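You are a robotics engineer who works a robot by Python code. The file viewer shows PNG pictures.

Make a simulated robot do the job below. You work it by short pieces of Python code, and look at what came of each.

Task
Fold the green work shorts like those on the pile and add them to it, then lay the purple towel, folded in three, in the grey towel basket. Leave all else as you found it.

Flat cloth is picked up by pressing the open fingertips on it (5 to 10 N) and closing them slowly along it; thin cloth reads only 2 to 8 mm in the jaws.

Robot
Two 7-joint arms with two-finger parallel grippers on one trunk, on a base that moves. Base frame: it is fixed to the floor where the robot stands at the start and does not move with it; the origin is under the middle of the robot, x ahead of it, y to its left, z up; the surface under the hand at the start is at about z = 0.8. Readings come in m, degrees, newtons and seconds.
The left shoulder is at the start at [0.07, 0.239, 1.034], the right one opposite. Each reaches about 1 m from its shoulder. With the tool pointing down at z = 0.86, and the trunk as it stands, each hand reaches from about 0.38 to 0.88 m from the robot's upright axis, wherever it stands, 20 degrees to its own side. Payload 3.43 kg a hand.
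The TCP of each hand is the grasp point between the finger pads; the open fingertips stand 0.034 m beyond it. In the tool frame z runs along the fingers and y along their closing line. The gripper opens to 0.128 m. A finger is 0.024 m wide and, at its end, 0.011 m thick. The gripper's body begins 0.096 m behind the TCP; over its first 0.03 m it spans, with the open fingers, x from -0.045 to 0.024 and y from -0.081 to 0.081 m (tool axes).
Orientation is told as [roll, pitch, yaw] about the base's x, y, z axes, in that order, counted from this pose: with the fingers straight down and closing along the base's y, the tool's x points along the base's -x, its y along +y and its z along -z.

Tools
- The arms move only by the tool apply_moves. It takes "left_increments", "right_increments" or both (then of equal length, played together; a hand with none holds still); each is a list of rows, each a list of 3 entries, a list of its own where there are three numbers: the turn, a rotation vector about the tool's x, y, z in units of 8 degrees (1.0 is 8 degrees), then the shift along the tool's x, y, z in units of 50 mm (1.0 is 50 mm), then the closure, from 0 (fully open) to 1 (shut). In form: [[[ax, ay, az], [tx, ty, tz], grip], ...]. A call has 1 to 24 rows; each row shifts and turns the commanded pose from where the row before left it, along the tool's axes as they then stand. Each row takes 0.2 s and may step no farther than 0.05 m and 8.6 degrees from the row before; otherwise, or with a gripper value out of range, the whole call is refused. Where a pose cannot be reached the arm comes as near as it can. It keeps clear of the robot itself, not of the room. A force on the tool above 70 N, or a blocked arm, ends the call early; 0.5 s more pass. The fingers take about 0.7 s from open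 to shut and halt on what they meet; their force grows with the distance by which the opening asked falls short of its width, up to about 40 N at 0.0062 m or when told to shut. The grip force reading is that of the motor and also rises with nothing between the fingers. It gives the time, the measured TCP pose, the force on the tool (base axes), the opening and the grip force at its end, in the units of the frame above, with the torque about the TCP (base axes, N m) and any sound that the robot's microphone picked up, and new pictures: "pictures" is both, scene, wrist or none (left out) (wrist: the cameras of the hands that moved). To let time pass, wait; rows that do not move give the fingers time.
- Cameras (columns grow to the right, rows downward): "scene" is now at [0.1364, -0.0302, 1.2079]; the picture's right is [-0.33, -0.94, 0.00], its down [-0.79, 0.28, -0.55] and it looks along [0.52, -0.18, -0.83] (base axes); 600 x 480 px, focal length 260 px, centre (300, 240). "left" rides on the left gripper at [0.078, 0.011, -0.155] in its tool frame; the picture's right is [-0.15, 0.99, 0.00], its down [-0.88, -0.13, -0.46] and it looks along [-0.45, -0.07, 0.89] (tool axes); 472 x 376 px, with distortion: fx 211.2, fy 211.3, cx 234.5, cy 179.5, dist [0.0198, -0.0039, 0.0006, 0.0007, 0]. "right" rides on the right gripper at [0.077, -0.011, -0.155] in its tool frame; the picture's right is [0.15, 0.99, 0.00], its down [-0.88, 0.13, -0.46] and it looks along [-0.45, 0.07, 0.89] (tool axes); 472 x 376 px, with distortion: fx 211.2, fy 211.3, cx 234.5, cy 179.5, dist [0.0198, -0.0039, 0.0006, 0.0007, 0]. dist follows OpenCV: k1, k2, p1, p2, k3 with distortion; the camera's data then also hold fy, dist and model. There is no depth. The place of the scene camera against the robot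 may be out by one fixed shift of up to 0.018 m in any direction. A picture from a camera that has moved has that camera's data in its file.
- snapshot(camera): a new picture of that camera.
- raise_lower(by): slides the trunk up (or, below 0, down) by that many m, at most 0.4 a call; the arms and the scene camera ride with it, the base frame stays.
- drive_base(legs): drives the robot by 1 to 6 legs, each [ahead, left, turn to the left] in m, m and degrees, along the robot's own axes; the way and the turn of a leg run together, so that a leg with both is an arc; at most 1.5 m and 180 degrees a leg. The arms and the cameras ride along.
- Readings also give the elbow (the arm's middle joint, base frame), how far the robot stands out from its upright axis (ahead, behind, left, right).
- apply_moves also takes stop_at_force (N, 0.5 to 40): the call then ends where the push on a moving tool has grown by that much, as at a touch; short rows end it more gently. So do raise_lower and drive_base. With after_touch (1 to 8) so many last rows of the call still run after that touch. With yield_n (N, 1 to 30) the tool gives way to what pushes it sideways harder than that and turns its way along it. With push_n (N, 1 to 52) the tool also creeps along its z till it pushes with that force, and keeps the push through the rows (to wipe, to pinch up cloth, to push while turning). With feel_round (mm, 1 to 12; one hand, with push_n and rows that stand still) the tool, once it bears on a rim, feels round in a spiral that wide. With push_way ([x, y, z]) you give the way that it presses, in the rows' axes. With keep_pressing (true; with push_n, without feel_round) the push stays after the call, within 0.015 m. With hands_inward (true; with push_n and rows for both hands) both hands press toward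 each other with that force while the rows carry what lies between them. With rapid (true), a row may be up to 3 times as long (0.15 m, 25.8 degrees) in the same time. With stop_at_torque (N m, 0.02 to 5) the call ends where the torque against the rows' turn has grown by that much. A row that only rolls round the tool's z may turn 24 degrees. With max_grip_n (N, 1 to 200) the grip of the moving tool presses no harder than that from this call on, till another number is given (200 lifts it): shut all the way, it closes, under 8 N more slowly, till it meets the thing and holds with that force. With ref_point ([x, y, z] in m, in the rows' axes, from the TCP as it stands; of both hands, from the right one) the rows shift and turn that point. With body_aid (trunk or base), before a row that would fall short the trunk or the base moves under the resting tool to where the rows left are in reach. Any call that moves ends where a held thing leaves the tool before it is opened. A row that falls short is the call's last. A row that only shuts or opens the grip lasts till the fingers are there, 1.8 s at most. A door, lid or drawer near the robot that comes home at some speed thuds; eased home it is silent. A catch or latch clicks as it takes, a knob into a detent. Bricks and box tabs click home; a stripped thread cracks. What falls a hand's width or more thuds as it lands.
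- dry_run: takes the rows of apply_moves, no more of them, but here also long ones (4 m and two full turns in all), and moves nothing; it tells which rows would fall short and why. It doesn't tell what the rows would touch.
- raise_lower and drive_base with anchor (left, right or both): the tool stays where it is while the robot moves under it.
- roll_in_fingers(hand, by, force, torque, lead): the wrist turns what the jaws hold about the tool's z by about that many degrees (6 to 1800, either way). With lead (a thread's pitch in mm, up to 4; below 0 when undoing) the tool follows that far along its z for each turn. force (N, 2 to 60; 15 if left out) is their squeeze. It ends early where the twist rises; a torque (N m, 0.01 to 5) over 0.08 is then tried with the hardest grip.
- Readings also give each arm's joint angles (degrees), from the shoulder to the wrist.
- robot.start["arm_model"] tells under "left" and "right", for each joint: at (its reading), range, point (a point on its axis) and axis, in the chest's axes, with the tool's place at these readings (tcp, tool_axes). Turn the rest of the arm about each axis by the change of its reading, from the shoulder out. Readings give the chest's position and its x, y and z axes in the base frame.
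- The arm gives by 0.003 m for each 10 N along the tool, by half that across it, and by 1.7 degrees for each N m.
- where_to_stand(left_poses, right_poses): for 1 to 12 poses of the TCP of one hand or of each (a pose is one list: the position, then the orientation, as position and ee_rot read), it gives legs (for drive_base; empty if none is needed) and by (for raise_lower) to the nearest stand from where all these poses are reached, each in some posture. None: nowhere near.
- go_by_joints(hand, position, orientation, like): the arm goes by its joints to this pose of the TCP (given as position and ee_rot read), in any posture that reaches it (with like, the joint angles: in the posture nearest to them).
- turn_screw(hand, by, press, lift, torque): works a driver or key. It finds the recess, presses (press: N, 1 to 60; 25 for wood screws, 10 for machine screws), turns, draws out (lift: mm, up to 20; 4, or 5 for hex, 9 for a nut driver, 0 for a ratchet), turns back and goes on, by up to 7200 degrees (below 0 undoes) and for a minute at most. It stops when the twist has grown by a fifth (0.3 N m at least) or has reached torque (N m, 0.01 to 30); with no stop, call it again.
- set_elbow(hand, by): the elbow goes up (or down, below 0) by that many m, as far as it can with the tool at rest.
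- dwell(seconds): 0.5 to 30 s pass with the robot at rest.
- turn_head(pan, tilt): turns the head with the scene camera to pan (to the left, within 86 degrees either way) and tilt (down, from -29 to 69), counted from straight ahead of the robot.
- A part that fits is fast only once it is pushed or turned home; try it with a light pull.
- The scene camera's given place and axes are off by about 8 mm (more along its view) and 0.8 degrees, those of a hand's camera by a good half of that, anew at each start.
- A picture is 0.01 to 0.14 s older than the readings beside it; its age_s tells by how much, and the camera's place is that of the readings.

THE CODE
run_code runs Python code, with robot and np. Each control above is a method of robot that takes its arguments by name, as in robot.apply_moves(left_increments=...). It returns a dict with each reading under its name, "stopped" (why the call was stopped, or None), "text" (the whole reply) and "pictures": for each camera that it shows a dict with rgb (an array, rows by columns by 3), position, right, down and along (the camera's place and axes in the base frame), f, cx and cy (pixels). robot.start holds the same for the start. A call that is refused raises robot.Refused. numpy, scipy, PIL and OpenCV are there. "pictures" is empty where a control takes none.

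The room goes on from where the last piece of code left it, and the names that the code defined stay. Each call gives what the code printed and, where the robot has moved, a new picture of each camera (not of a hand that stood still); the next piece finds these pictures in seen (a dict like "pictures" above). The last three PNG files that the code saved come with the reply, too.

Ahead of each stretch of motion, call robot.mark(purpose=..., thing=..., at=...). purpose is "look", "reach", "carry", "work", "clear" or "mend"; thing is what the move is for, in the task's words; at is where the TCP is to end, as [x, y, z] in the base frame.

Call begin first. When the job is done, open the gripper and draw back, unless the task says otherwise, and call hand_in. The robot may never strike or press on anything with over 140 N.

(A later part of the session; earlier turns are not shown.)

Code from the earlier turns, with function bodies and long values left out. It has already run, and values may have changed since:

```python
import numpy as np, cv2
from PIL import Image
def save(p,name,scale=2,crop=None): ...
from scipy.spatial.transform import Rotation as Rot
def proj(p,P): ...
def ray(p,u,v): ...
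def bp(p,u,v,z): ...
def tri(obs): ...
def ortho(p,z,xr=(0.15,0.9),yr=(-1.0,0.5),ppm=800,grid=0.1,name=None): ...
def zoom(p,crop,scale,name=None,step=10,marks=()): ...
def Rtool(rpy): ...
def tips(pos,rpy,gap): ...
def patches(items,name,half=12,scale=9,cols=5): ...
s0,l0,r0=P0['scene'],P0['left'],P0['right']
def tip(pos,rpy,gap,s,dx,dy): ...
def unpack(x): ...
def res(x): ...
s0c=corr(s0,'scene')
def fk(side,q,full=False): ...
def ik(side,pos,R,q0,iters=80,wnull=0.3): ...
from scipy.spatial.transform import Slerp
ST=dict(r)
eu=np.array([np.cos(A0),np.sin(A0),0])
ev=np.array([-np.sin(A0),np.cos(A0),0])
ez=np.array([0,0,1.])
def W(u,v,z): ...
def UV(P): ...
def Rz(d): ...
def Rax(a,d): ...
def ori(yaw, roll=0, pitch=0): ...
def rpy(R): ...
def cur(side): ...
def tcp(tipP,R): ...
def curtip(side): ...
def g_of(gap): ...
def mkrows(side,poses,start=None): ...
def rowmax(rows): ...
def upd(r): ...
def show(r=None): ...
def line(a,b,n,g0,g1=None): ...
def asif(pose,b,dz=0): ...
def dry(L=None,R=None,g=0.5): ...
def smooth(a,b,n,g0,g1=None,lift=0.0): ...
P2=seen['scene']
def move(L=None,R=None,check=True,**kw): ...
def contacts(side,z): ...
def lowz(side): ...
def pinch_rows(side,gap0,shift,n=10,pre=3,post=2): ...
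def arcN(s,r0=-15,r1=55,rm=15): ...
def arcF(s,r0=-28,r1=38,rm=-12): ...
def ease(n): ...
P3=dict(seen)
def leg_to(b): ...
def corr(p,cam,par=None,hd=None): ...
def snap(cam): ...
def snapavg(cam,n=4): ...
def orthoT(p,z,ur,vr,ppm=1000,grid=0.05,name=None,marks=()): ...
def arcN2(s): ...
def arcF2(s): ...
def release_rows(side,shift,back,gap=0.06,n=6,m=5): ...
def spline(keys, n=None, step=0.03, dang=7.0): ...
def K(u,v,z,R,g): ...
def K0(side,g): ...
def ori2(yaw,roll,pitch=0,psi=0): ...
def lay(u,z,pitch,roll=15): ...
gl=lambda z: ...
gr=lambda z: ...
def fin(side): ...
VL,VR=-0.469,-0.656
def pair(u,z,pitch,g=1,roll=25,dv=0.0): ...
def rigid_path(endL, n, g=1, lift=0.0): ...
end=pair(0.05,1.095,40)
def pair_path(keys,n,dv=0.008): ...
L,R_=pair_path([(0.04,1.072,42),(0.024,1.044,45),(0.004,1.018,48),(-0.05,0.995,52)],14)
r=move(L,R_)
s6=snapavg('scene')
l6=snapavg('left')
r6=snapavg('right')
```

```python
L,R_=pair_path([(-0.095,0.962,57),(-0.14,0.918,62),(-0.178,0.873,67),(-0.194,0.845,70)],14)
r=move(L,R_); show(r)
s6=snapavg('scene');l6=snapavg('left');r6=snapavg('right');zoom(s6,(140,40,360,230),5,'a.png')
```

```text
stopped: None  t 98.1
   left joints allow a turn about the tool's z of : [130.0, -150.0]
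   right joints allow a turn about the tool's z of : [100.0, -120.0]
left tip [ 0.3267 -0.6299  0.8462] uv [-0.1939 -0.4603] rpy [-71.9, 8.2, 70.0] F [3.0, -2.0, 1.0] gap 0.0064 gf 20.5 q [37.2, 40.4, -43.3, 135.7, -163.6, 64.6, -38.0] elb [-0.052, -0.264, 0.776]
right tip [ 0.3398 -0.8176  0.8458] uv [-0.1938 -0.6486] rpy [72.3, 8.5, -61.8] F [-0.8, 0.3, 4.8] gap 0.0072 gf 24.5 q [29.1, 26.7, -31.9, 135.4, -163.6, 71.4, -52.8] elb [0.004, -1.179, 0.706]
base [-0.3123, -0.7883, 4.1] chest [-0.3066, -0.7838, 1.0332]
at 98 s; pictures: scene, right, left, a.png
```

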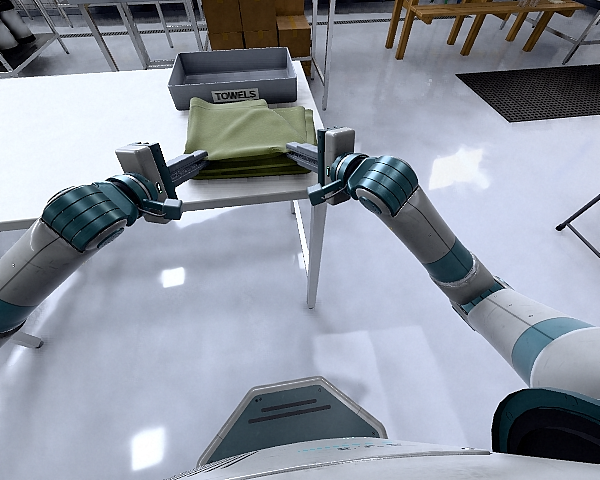

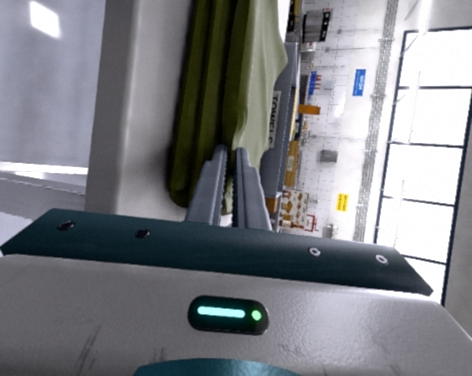

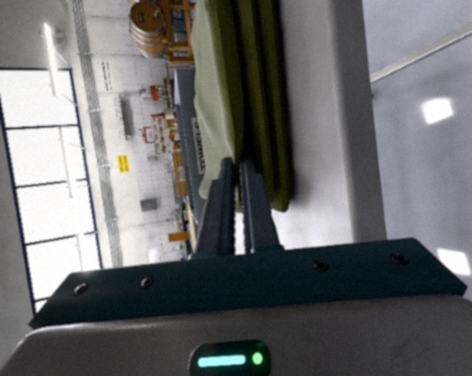

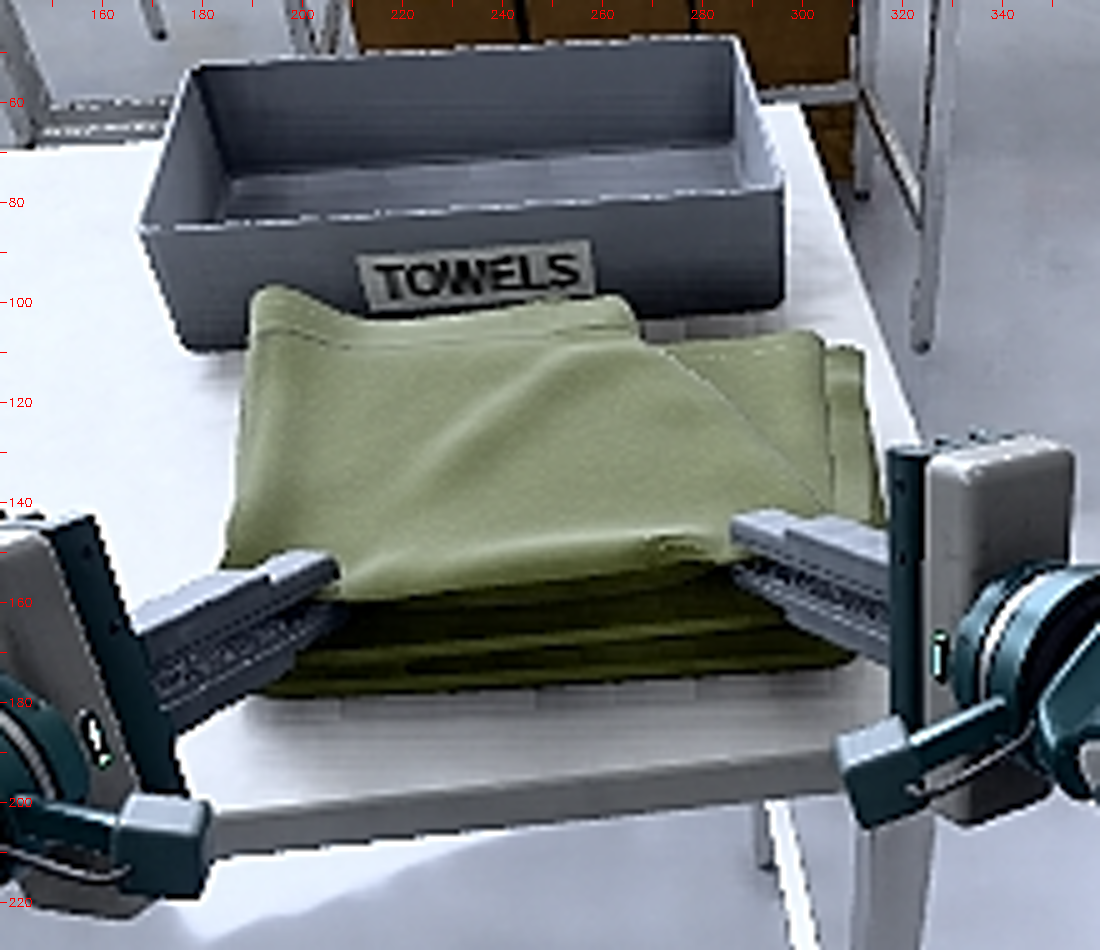

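```python
def out_rows(side,sgn):
    p,R=cur(side); up=R[:,1]*np.sign(R[2,1]); out=[]
    for k,g in enumerate((0.013,0.019,0.024,0.024)): out.append((p+up*(g-0.007)/2,R,g_of(g)))
    p1=out[-1][0]
    for e in ease(7):
        Rn=Rax(ev,6*e)@R; t=p1+0.034*R[:,2]-R[:,2]*0.055*e+0.004*ez*e
        out.append((tcp(t,Rn),Rn,g_of(0.024)))
    return out
L=out_rows('left',1);R_=out_rows('right',-1)
robot.mark(purpose='clear',thing='green work shorts on the pile',at=R_[-1][0].tolist())
r=move(L,R_); show(r)
s6=snapavg('scene');l6=snapavg('left');r6=snapavg('right');zoom(s6,(140,40,360,230),5,'a.png')
```

```text
stopped: None  t 101.3
   left joints allow a turn about the tool's z of : [170.0, -180.0]
   right joints allow a turn about the tool's z of : [110.0, -170.0]
left tip [ 0.2809 -0.6095  0.8744] uv [-0.2381 -0.4369] rpy [-66.1, 10.5, 71.1] F [1.3, 1.2, -1.9] gap 0.0235 gf 0.1 q [41.7, 44.9, -40.1, 143.6, -151.6, 74.8, -33.9] elb [-0.049, -0.237, 0.812]
right tip [ 0.2981 -0.8443  0.8735] uv [-0.2372 -0.6722] rpy [66.3, 10.7, -63.1] F [-1.4, -3.7, -0.2] gap 0.0238 gf 0.0 q [33.9, 29.4, -28.6, 143.6, -153.8, 85.9, -47.3] elb [0.027, -1.197, 0.733]
base [-0.3123, -0.7883, 4.1] chest [-0.3064, -0.7839, 1.033]
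at 101 s; pictures: scene, right, left, a.png
```

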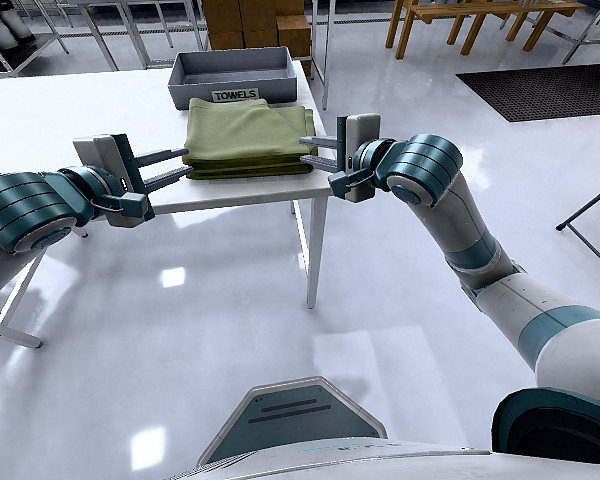

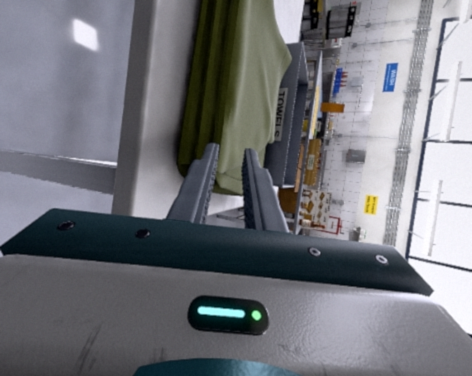

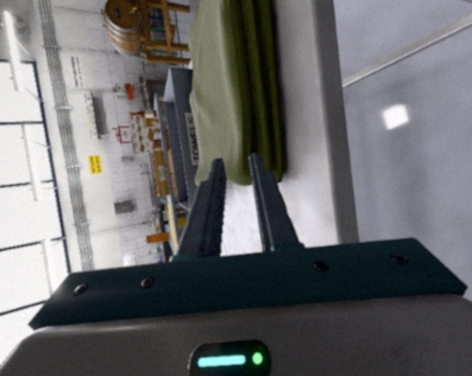

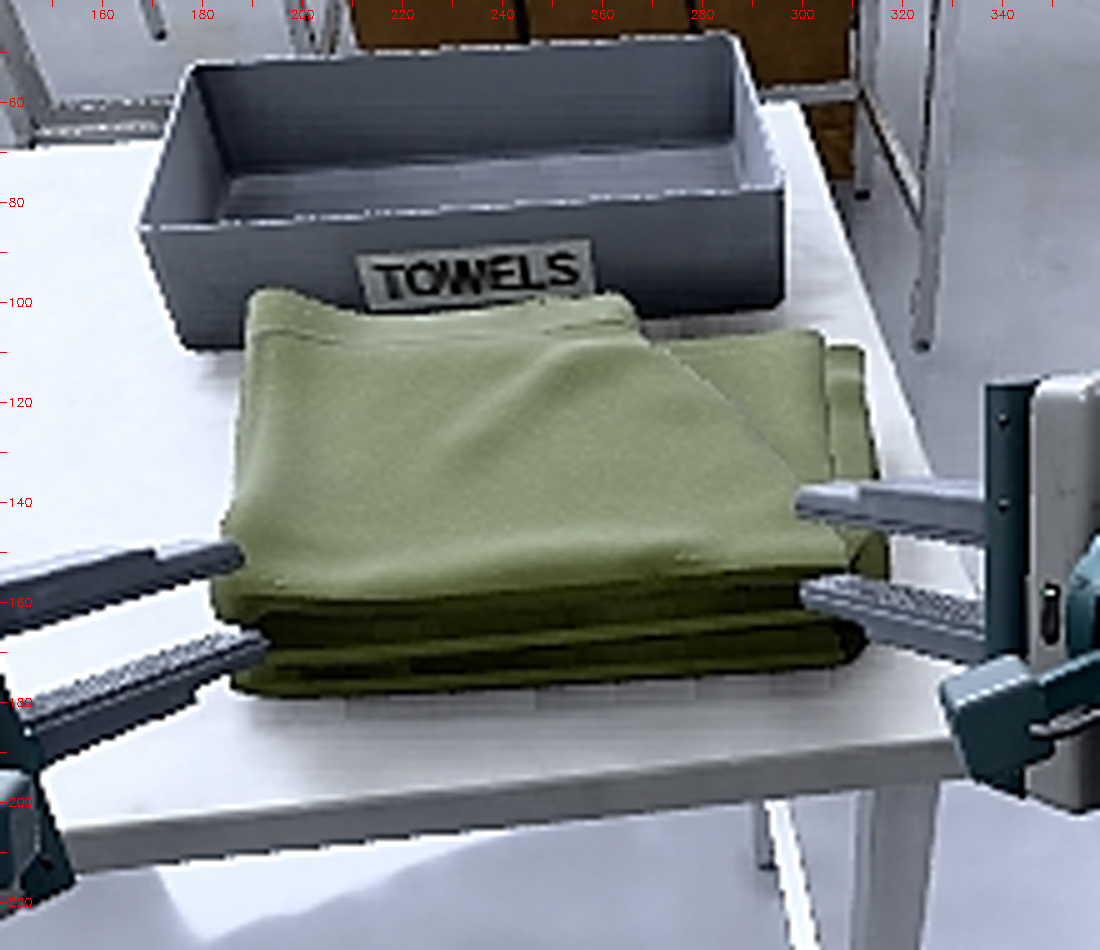

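```python
p3s=corr(P3['scene'],'scene');l0c=corr(l0,'left');p3r=corr(P3['right'],'right')
avg=dict(p3s);avg['rgb']=((P2['rgb'].astype(float)+P3['scene']['rgb'])/2).astype(np.uint8)
zoom(avg,(70,135,225,225),8,'a.png')
zoom(l0c,(275,80,455,210),7,'b.png')
zoom(s0c,(0,140,170,240),7,'c.png')
```

```text
at 101 s; pictures: a.png, b.png, c.png
```

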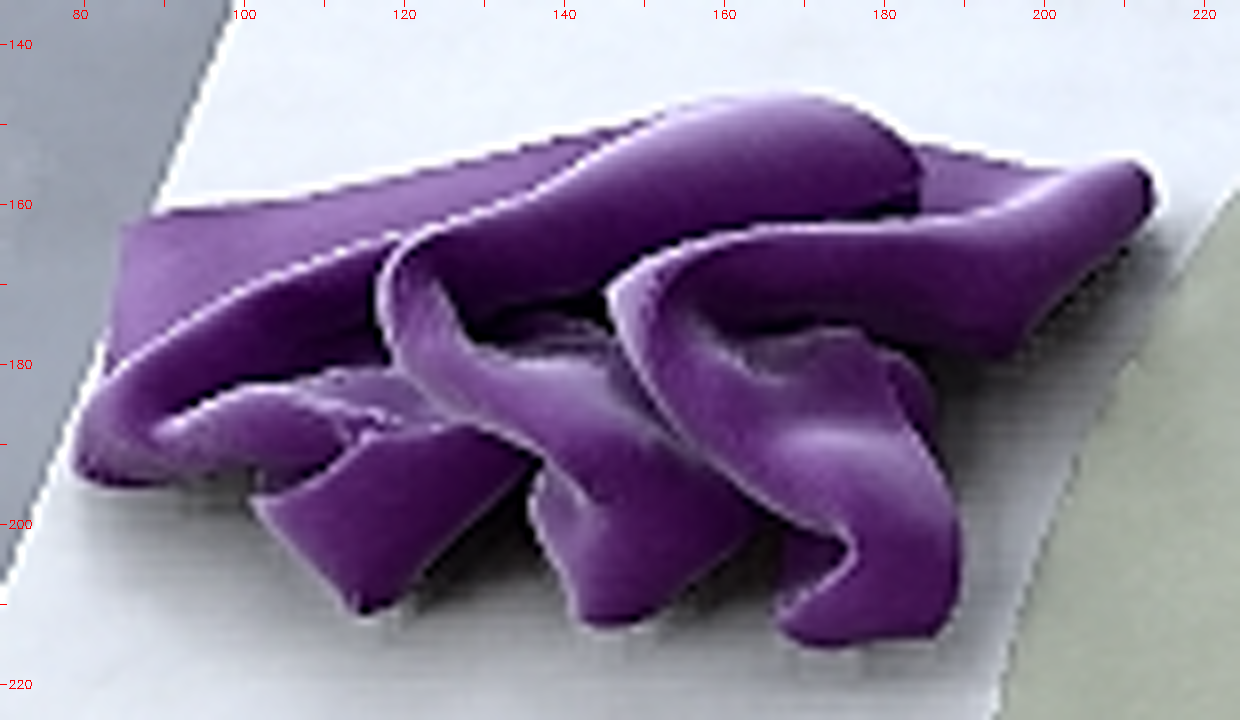

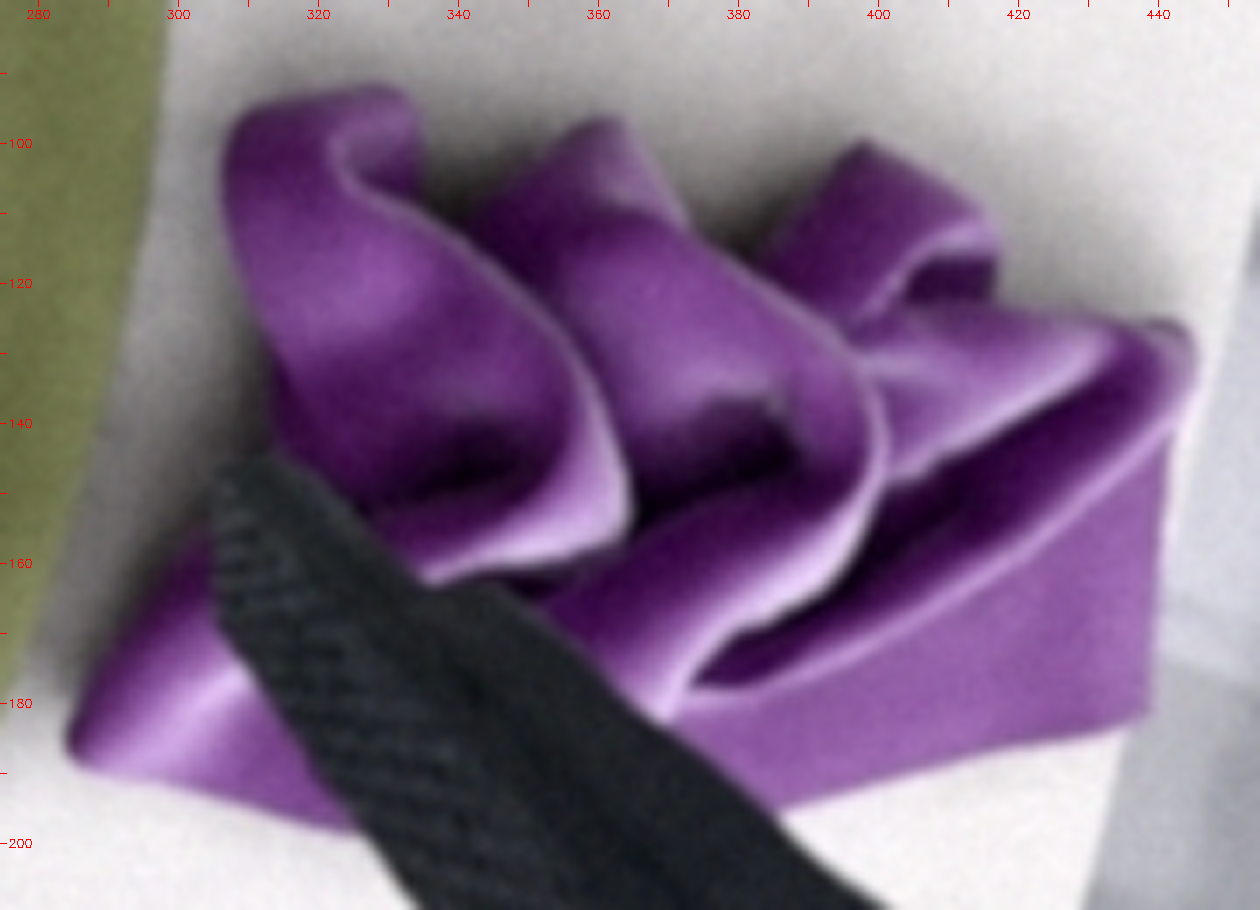

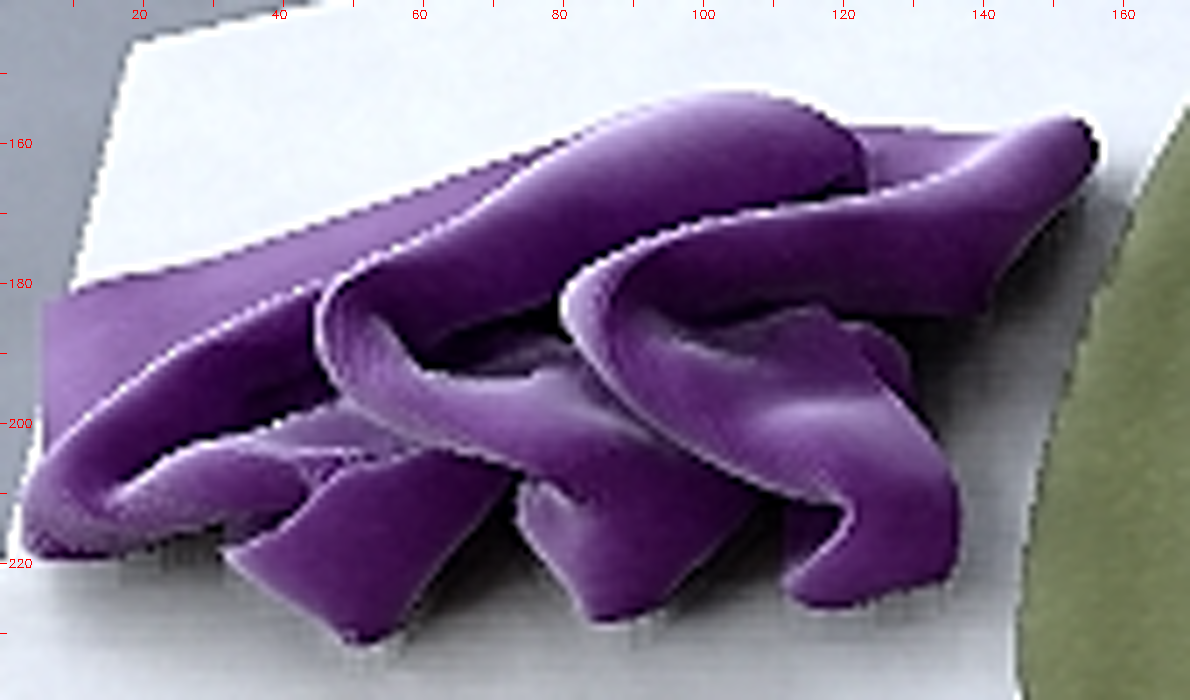

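```python
def rel(x,y,z):
    bx,by,bh=ST['robot x, y, heading']; return Rz(bh)@np.array([x,y,z])+[bx,by,0]
G50=g_of(0.05)
RL=ori(90,-18);RR=ori(-90,18)
kL=(tcp(rel(0.58,0.19,1.03),RL),RL,G50);kR=(tcp(rel(0.58,-0.19,1.03),RR),RR,G50)
mL=ori2(90,-22,42);mR=ori2(-90,22,42)
L=spline([K0('left',g_of(0.024)),(tcp(rel(0.595,0.16,0.955),mL),mL,0.7),kL],14)
R_=spline([K0('right',g_of(0.024)),(tcp(rel(0.595,-0.13,0.955),mR),mR,0.7),kR],14)
robot.mark(purpose='reach',thing='purple towel',at=[0.70,0.12,0.85])
r=move(L,R_); show(r)
if r is not None and min(ST['left_elbow'][2],ST['right_elbow'][2])>0.93:
    D=(-0.02,0.0,16.0)
    r=robot.drive_base(legs=[leg_to(D)]); show(r)
```

```text
stopped: None  t 105.3
   left joints allow a turn about the tool's z of : [140.0, -210.0]
   right joints allow a turn about the tool's z of : [210.0, -140.0]
left tip [ 0.2527 -0.5579  1.0301] uv [-0.2627 -0.3834] rpy [0.1, 18.0, 94.1] F [0.1, 0.3, 0.1] gap 0.0487 gf 0.1 q [102.2, 41.8, -67.0, 95.9, -67.0, 103.6, -27.0] elb [0.052, -0.254, 1.117]
right tip [ 0.2802 -0.9359  1.0292] uv [-0.2615 -0.7624] rpy [0.2, 18.3, -85.9] F [0.1, -0.3, 0.1] gap 0.0508 gf 0.0 q [96.3, 40.7, -57.5, 96.2, -70.5, 109.1, -25.5] elb [0.134, -1.251, 1.088]
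base [-0.3123, -0.7883, 4.1] chest [-0.3052, -0.7841, 1.0324]
stopped: None  t 110.2
left tip [0.4862 0.3478 1.0292] uv [0.0331 0.5039] rpy [0.1, 18.0, 106.2] F [0.2, 0.5, 0.5] gap 0.0487 gf 0.0 q [102.1, 41.9, -67.0, 96.0, -67.0, 103.6, -27.0] elb [0.226, 0.602, 1.117]
right tip [ 0.5925 -0.017   1.0296] uv [0.1139 0.1326] rpy [0.1, 18.2, -73.8] F [0.5, -0.1, -0.2] gap 0.0508 gf 0.1 q [96.4, 40.6, -57.5, 96.1, -70.5, 109.3, -25.5] elb [0.516, -0.355, 1.088]
base [-0.0174, 0.0085, 16.4] chest [-0.0117, 0.009, 1.0324]
at 110 s; pictures: scene, right, left
```

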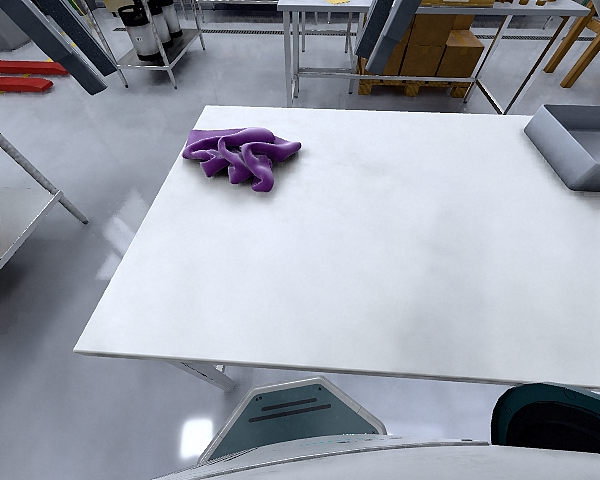

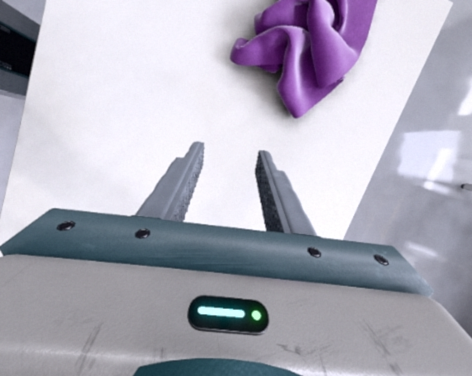

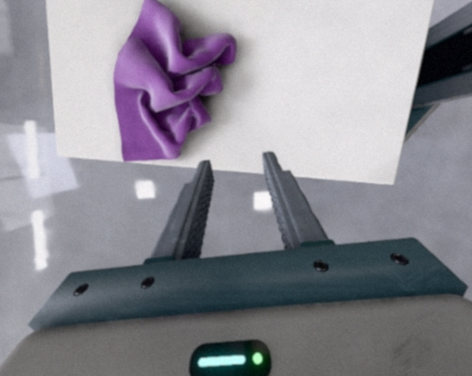

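```python
s7=snapavg('scene',6);l7=snapavg('left',8);r7=snapavg('right',8)
def enh(p,g=0.7):
    q=dict(p);q['rgb']=(255*(p['rgb']/255.)**g).astype(np.uint8);return q
zoom(enh(l7),(100,0,250,170),7,'a.png')
zoom(enh(r7),(220,0,390,130),7,'b.png')
zoom(enh(s7),(172,115,312,200),9,'c.png')
```

```text
at 110 s; pictures: a.png, b.png, c.png
```

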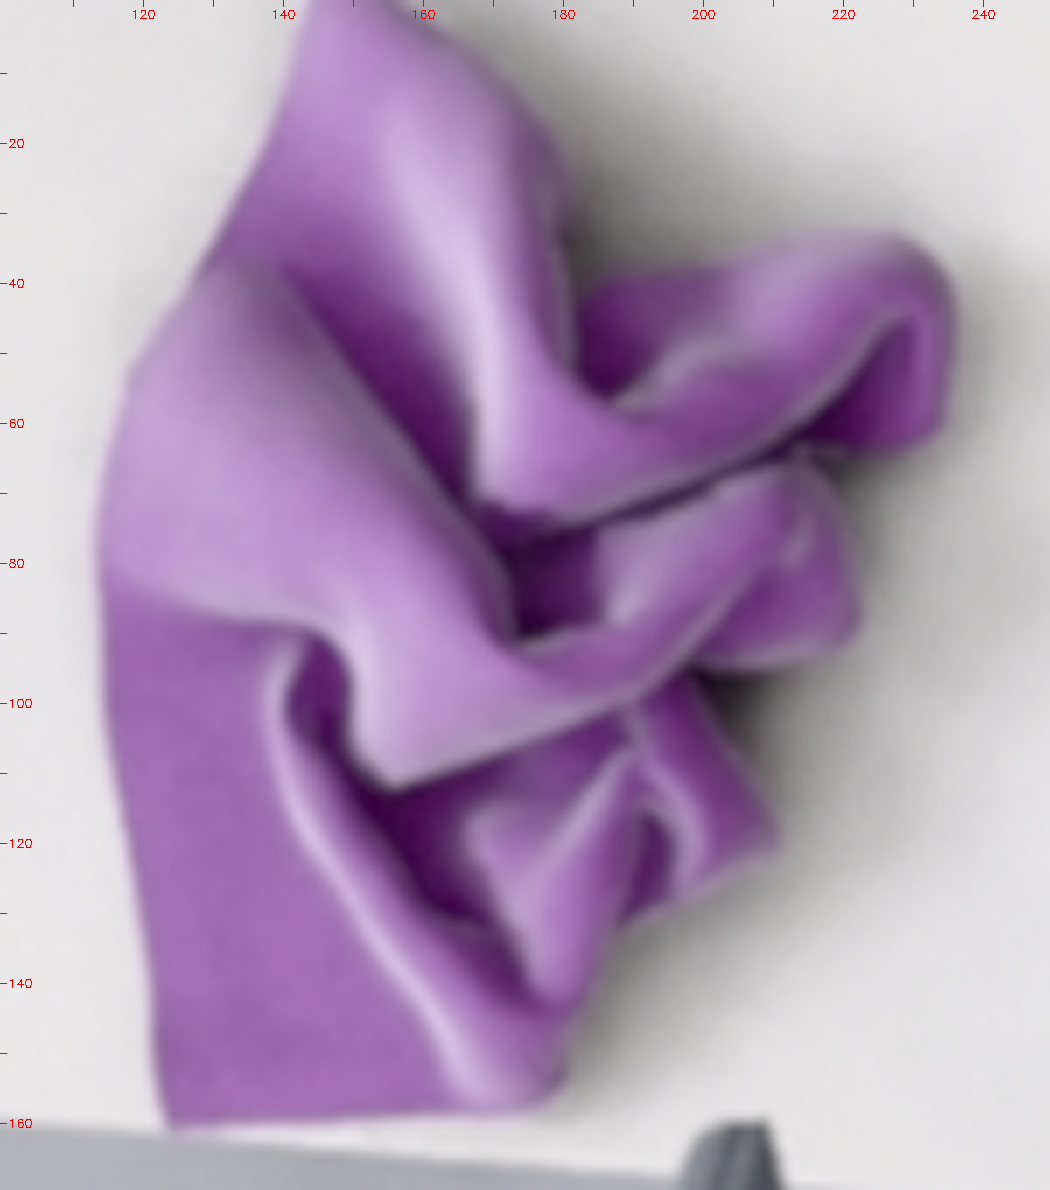

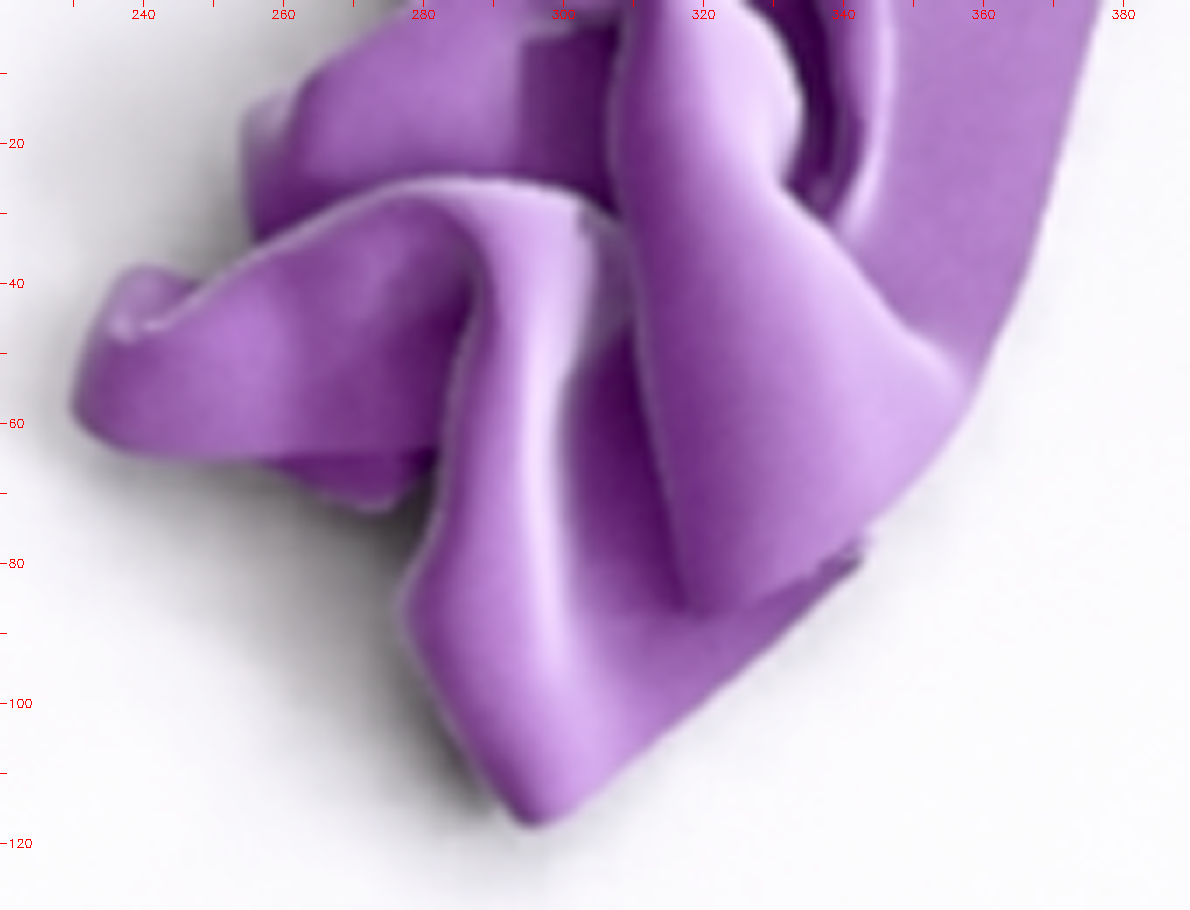

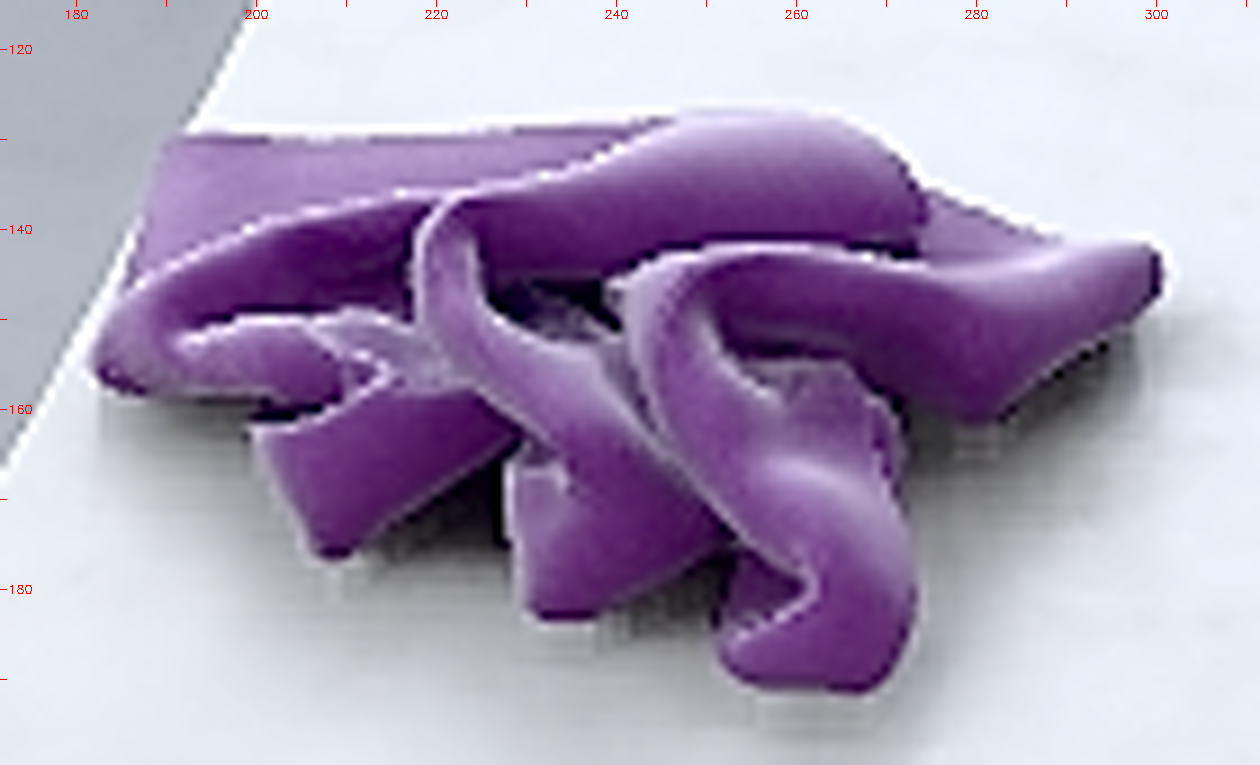

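```python
X_,e=tri([(l7,123,161),(s7,190,130),(l0c,439,181.5)]);print('corner',UV(X_),e)
print(UV(bp(l7,123,161,0.803)),UV(bp(l7,163,159,0.803)),UV(bp(l7,117,115,0.803)))
print('table left edge',UV(bp(l7,56,156,0.8)),UV(bp(l7,394,184,0.8)))
orthoT(l7,0.803,(0.0,0.40),(0.2,0.62),2500,grid=0.02,name='a.png')
RL=ori(0,0,15)
def hoist(u,v,z,yaw,pitch,roll=0): 
    R=ori2(yaw,roll,pitch);return (tcp(W(u,v,z),R),R,1)
a=K(0.255,0.49,0.81,RL,G50)
for fin_ in [hoist(0.10,0.28,1.38,90,0,-45),hoist(0.10,0.28,1.38,90,45,-30),hoist(0.08,0.28,1.38,45,45,-20),hoist(0.08,0.28,1.38,0,55,-20)]:
    print(dry([K(0.25,0.49,0.86,RL,0),a,K(0.22,0.42,1.0,RL,0),fin_]))
```

```text
corner [0.2732 0.5333 0.806 ] [array([1. , 0.4]), array([0.6, 0.1]), array([0.8, 0.9])]
[0.277 0.533 0.803] [0.1934 0.5223 0.803 ] [0.2879 0.4418 0.803 ]
table left edge [0.4209 0.534  0.8   ] [-0.2723  0.5364  0.8   ]
left hand would fall short: row 4 (row 4: joint 6 at its end (1 is at the shoulder); short by 0.156 m and 40.0 degrees; the last pose is in reach with the trunk moved by 0.15 m; with body_aid the robot looks for a place from which the rows are in reach)
every row is in reach
every row is in reach
every row is in reach
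at 110 s; pictures: scene, a.png
```

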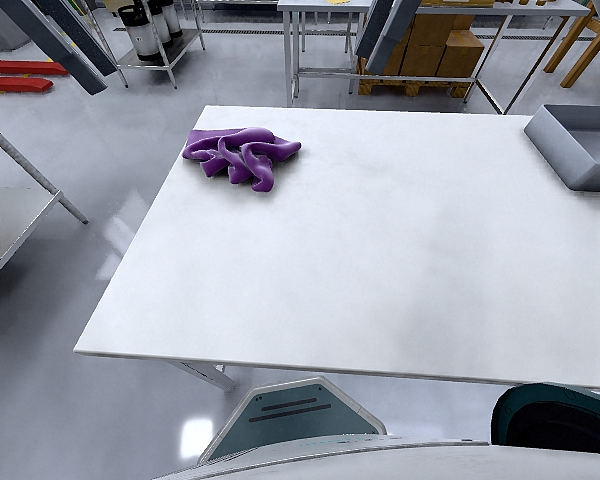

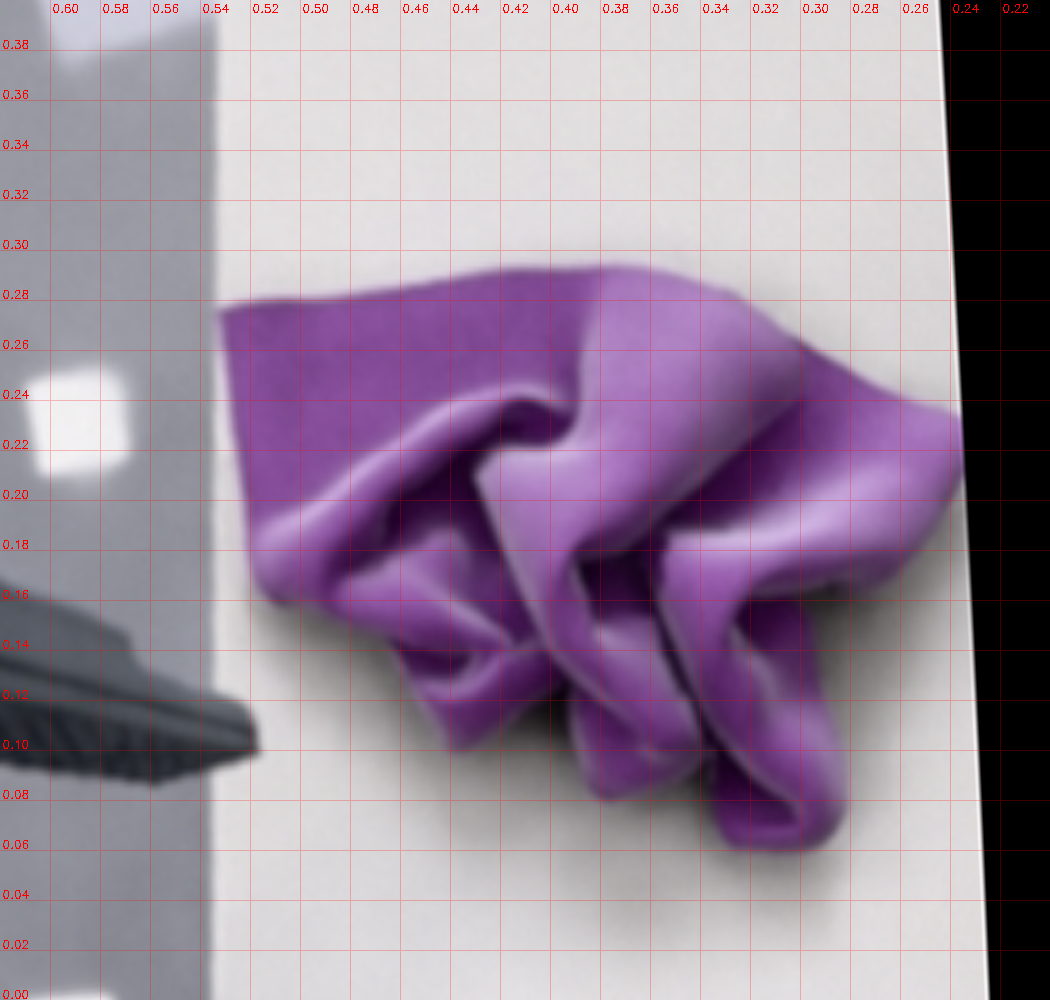

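```python
RL=ori2(0,0,10,7)
G45=g_of(0.045)
L=spline([K0('left',G50),K(0.20,0.50,0.92,ori2(30,-4,7,7),G45),K(0.266,0.496,0.845,RL,G45),K(0.267,0.4955,0.815,RL,G45)],20)
print(rowmax(mkrows('left',L)))
robot.mark(purpose='reach',thing='purple towel, free corner',at=L[-1][0].tolist())
r=move(L,None); show(r)
l8=snapavg('left')
zoom(l8,(150,90,340,220),5,'a.png',marks=proj(l8,contacts('left',0.803)))
```

```text
(np.float64(6.5785366726498955), np.float64(0.02095549140104636))
stopped: None  t 114.7
   left joints allow a turn about the tool's z of : [30.0, -320.0]
left tip [0.7203 0.3547 0.8156] uv [0.2672 0.4946] rpy [0.0, -10.0, 11.1] F [0.5, 0.8, 0.7] gap 0.0455 gf 0.1 q [91.9, 17.9, -84.6, 61.6, -97.6, 88.1, -141.7] elb [0.357, 0.47, 1.05]
right tip [ 0.5927 -0.0179  1.0295] uv [0.114  0.1317] rpy [0.1, 18.2, -73.8] F [-0.5, 0.0, -0.5] gap 0.0508 gf 0.0 q [96.4, 40.6, -57.5, 96.3, -70.5, 109.2, -25.4] elb [0.516, -0.356, 1.089]
base [-0.0174, 0.0085, 16.3] chest [-0.0109, 0.0083, 1.0328]
at 115 s; pictures: scene, left, a.png
```

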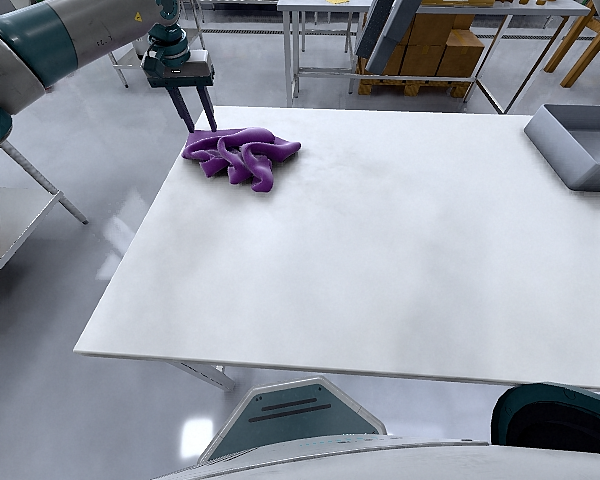

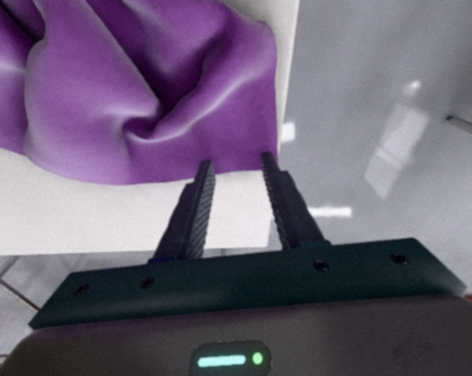

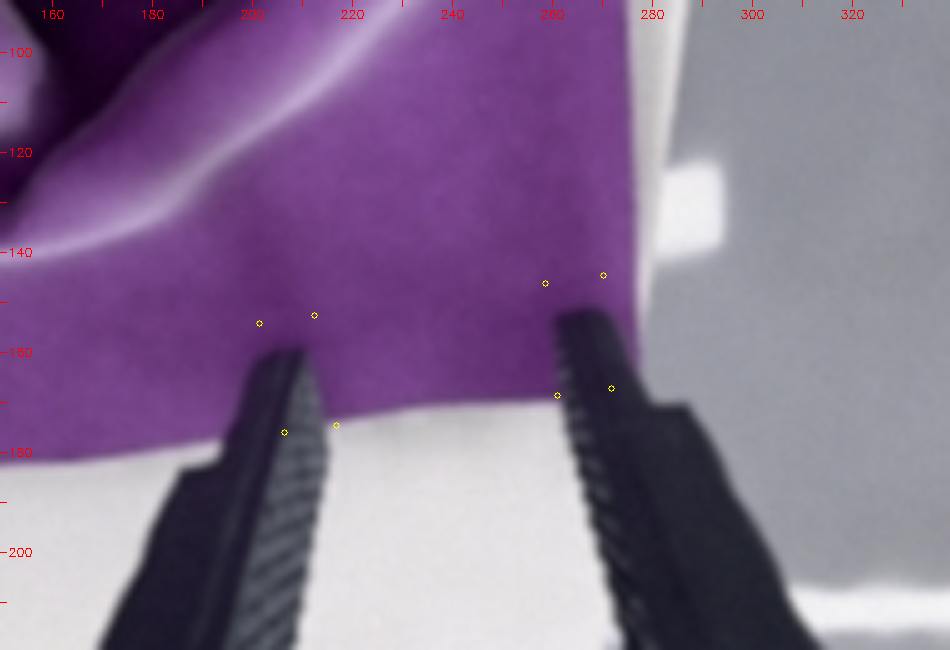

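```python
L=spline([K0('left',G45),K(0.264,0.4975,0.8055,RL,G45)],3)
robot.mark(purpose='reach',thing='purple towel, free corner',at=L[-1][0].tolist())
r=move(L,None); show(r)
r=move(pinch_rows('left',0.045,-0.018*(Rz(7)@ev),n=8,pre=4,post=3),None,push_n=7); show(r);print(lowz('left'))
l8=snapavg('left');zoom(l8,(150,60,340,220),5,'a.png')
```

```text
stopped: None  t 115.9
   left joints allow a turn about the tool's z of : [30.0, -320.0]
left tip [0.717  0.3571 0.8061] uv [0.2641 0.4972] rpy [0.0, -9.9, 11.0] F [0.4, -0.1, 3.1] gap 0.0426 gf 0.2 q [91.2, 18.5, -84.8, 62.5, -98.0, 87.5, -141.4] elb [0.354, 0.475, 1.045]
right tip [ 0.5924 -0.0182  1.0296] uv [0.1137 0.1314] rpy [0.1, 18.2, -73.8] F [-0.6, 0.2, -0.5] gap 0.0508 gf 0.0 q [96.4, 40.6, -57.5, 96.2, -70.5, 109.2, -25.4] elb [0.516, -0.356, 1.089]
base [-0.0174, 0.0085, 16.3] chest [-0.0113, 0.0081, 1.0328]
stopped: None  t 119.2
   left_mean force : [-0.28, 2.77, 7.0]
   right_mean force : [-0.58, 0.01, -0.5]
   left joints allow a turn about the tool's z of : [30.0, -320.0]
left tip [0.7206 0.3415 0.8057] uv [0.2665 0.4814] rpy [0.5, -9.9, 11.0] F [-0.6, 2.6, 6.8] gap 0.0064 gf 9.2 q [91.3, 16.6, -85.1, 61.6, -98.2, 87.7, -140.4] elb [0.361, 0.462, 1.045]
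right tip [ 0.5922 -0.0181  1.0298] uv [0.1135 0.1316] rpy [0.1, 18.2, -73.8] F [-0.8, 0.1, -0.3] gap 0.0508 gf 0.0 q [96.3, 40.6, -57.5, 96.2, -70.5, 109.2, -25.4] elb [0.516, -0.356, 1.088]
base [-0.0174, 0.0085, 16.3] chest [-0.0118, 0.008, 1.0328]
0.8035223374461375
at 119 s; pictures: scene, left, a.png
```

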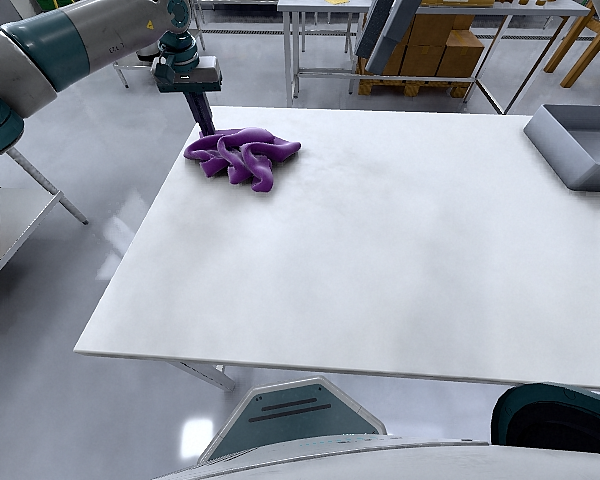

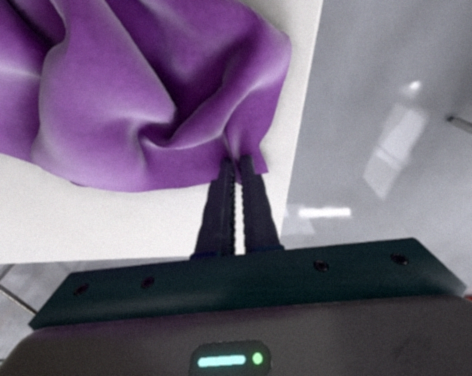

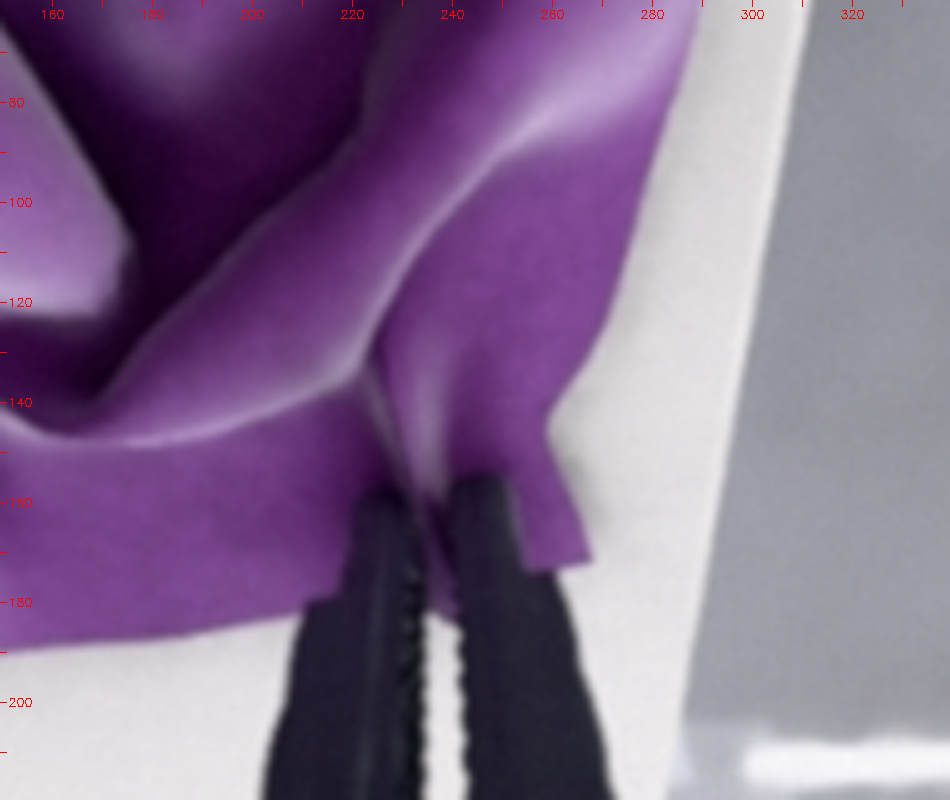

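```python
RLh=ori2(90,-25,10)
L=spline([K0('left',1),K(0.255,0.465,0.88,ori2(8,-2,10,7),1),K(0.19,0.40,1.04,ori2(45,-12,10,4),1),K(0.10,0.33,1.20,RLh,1)],24)
RRs=ori2(-90,62,0)
G90=g_of(0.09)
R_=spline([K0('right',G50),K(0.085,0.07,0.93,RRs,G90)],24)
print(rowmax(mkrows('left',L)))
robot.mark(purpose='work',thing='purple towel, shake out by one corner',at=(L[-1][0]+0.2*ez).tolist())
r=move(L,R_); show(r)
if r is not None and r['stopped'] is None:
    r=robot.raise_lower(by=0.2); show(r)
    upd(robot.turn_head(pan=-3,tilt=33))
```

```text
(np.float64(5.169697949191347), np.float64(0.02371115563731155))
stopped: None  t 125.4
   left joints allow a turn about the tool's z of : [130.0, -250.0]
   right joints allow a turn about the tool's z of : [230.0, -130.0]
left tip [0.5625 0.1804 1.1968] uv [0.0977 0.3316] rpy [-11.1, 25.2, 89.2] F [0.4, 0.6, -0.7] gap 0.0055 gf 5.6 q [115.7, 18.6, -65.0, 71.0, -65.0, 101.5, -37.4] elb [0.307, 0.464, 1.225]
right tip [ 0.5681 -0.0804  0.9294] uv [0.0851 0.0711] rpy [0.3, 61.8, -85.8] F [1.1, -1.7, 0.8] gap 0.0899 gf 0.1 q [60.0, 74.9, -49.5, 114.2, -48.9, 57.7, -49.8] elb [0.355, -0.558, 0.983]
base [-0.0174, 0.0085, 16.3] chest [-0.0119, 0.0072, 1.0321]
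stopped: None  t 128.7
left tip [0.5637 0.1808 1.3958] uv [0.0989 0.3319] rpy [-11.1, 25.1, 89.2] F [0.4, 0.0, -0.4] gap 0.0055 gf 4.9 q [115.9, 18.9, -65.6, 71.3, -64.7, 100.9, -37.5] elb [0.306, 0.466, 1.427]
right tip [ 0.5683 -0.0808  1.1288] uv [0.0853 0.0706] rpy [0.2, 61.8, -85.8] F [1.5, -1.1, -0.2] gap 0.0899 gf 0.1 q [59.8, 75.0, -49.5, 114.3, -48.8, 57.5, -50.0] elb [0.354, -0.558, 1.184]
base [-0.0174, 0.0085, 16.3] chest [-0.0109, 0.0071, 1.2333]
at 130 s; pictures: scene, right, left
```

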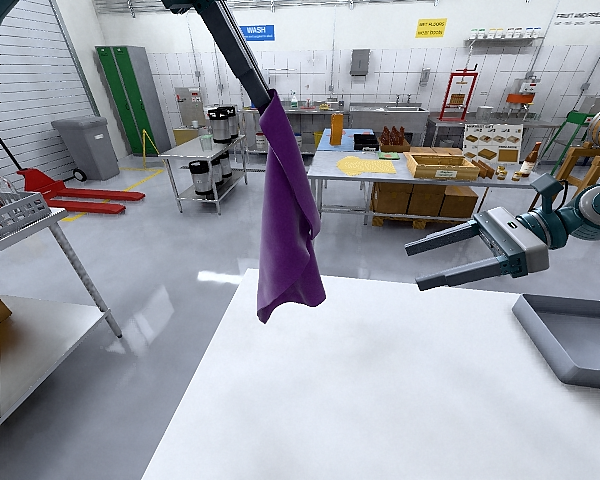

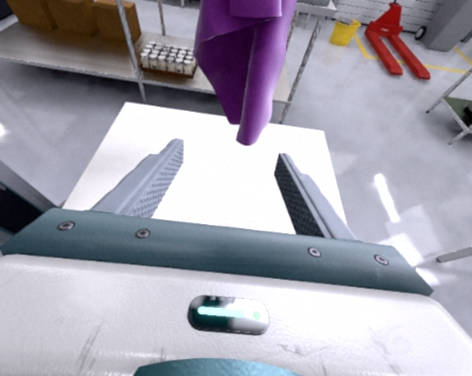

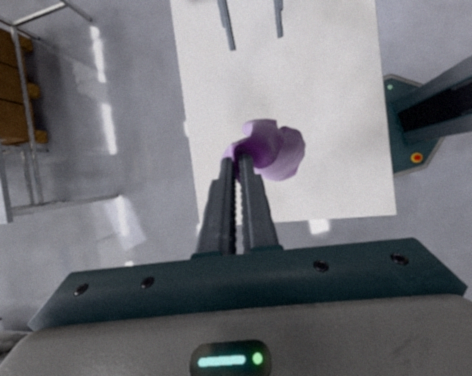

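```python
s8=snapavg('scene',6);l8=snapavg('left',6);r8=snapavg('right',6)
zoom(enh(s8,0.55),(235,75,345,335),5,'a.png')
zoom(enh(r8,0.7),(170,0,320,160),7,'b.png')
zoom(enh(l8,0.7),(210,105,320,195),9,'c.png')
```

```text
at 135 s; pictures: a.png, b.png, c.png
```

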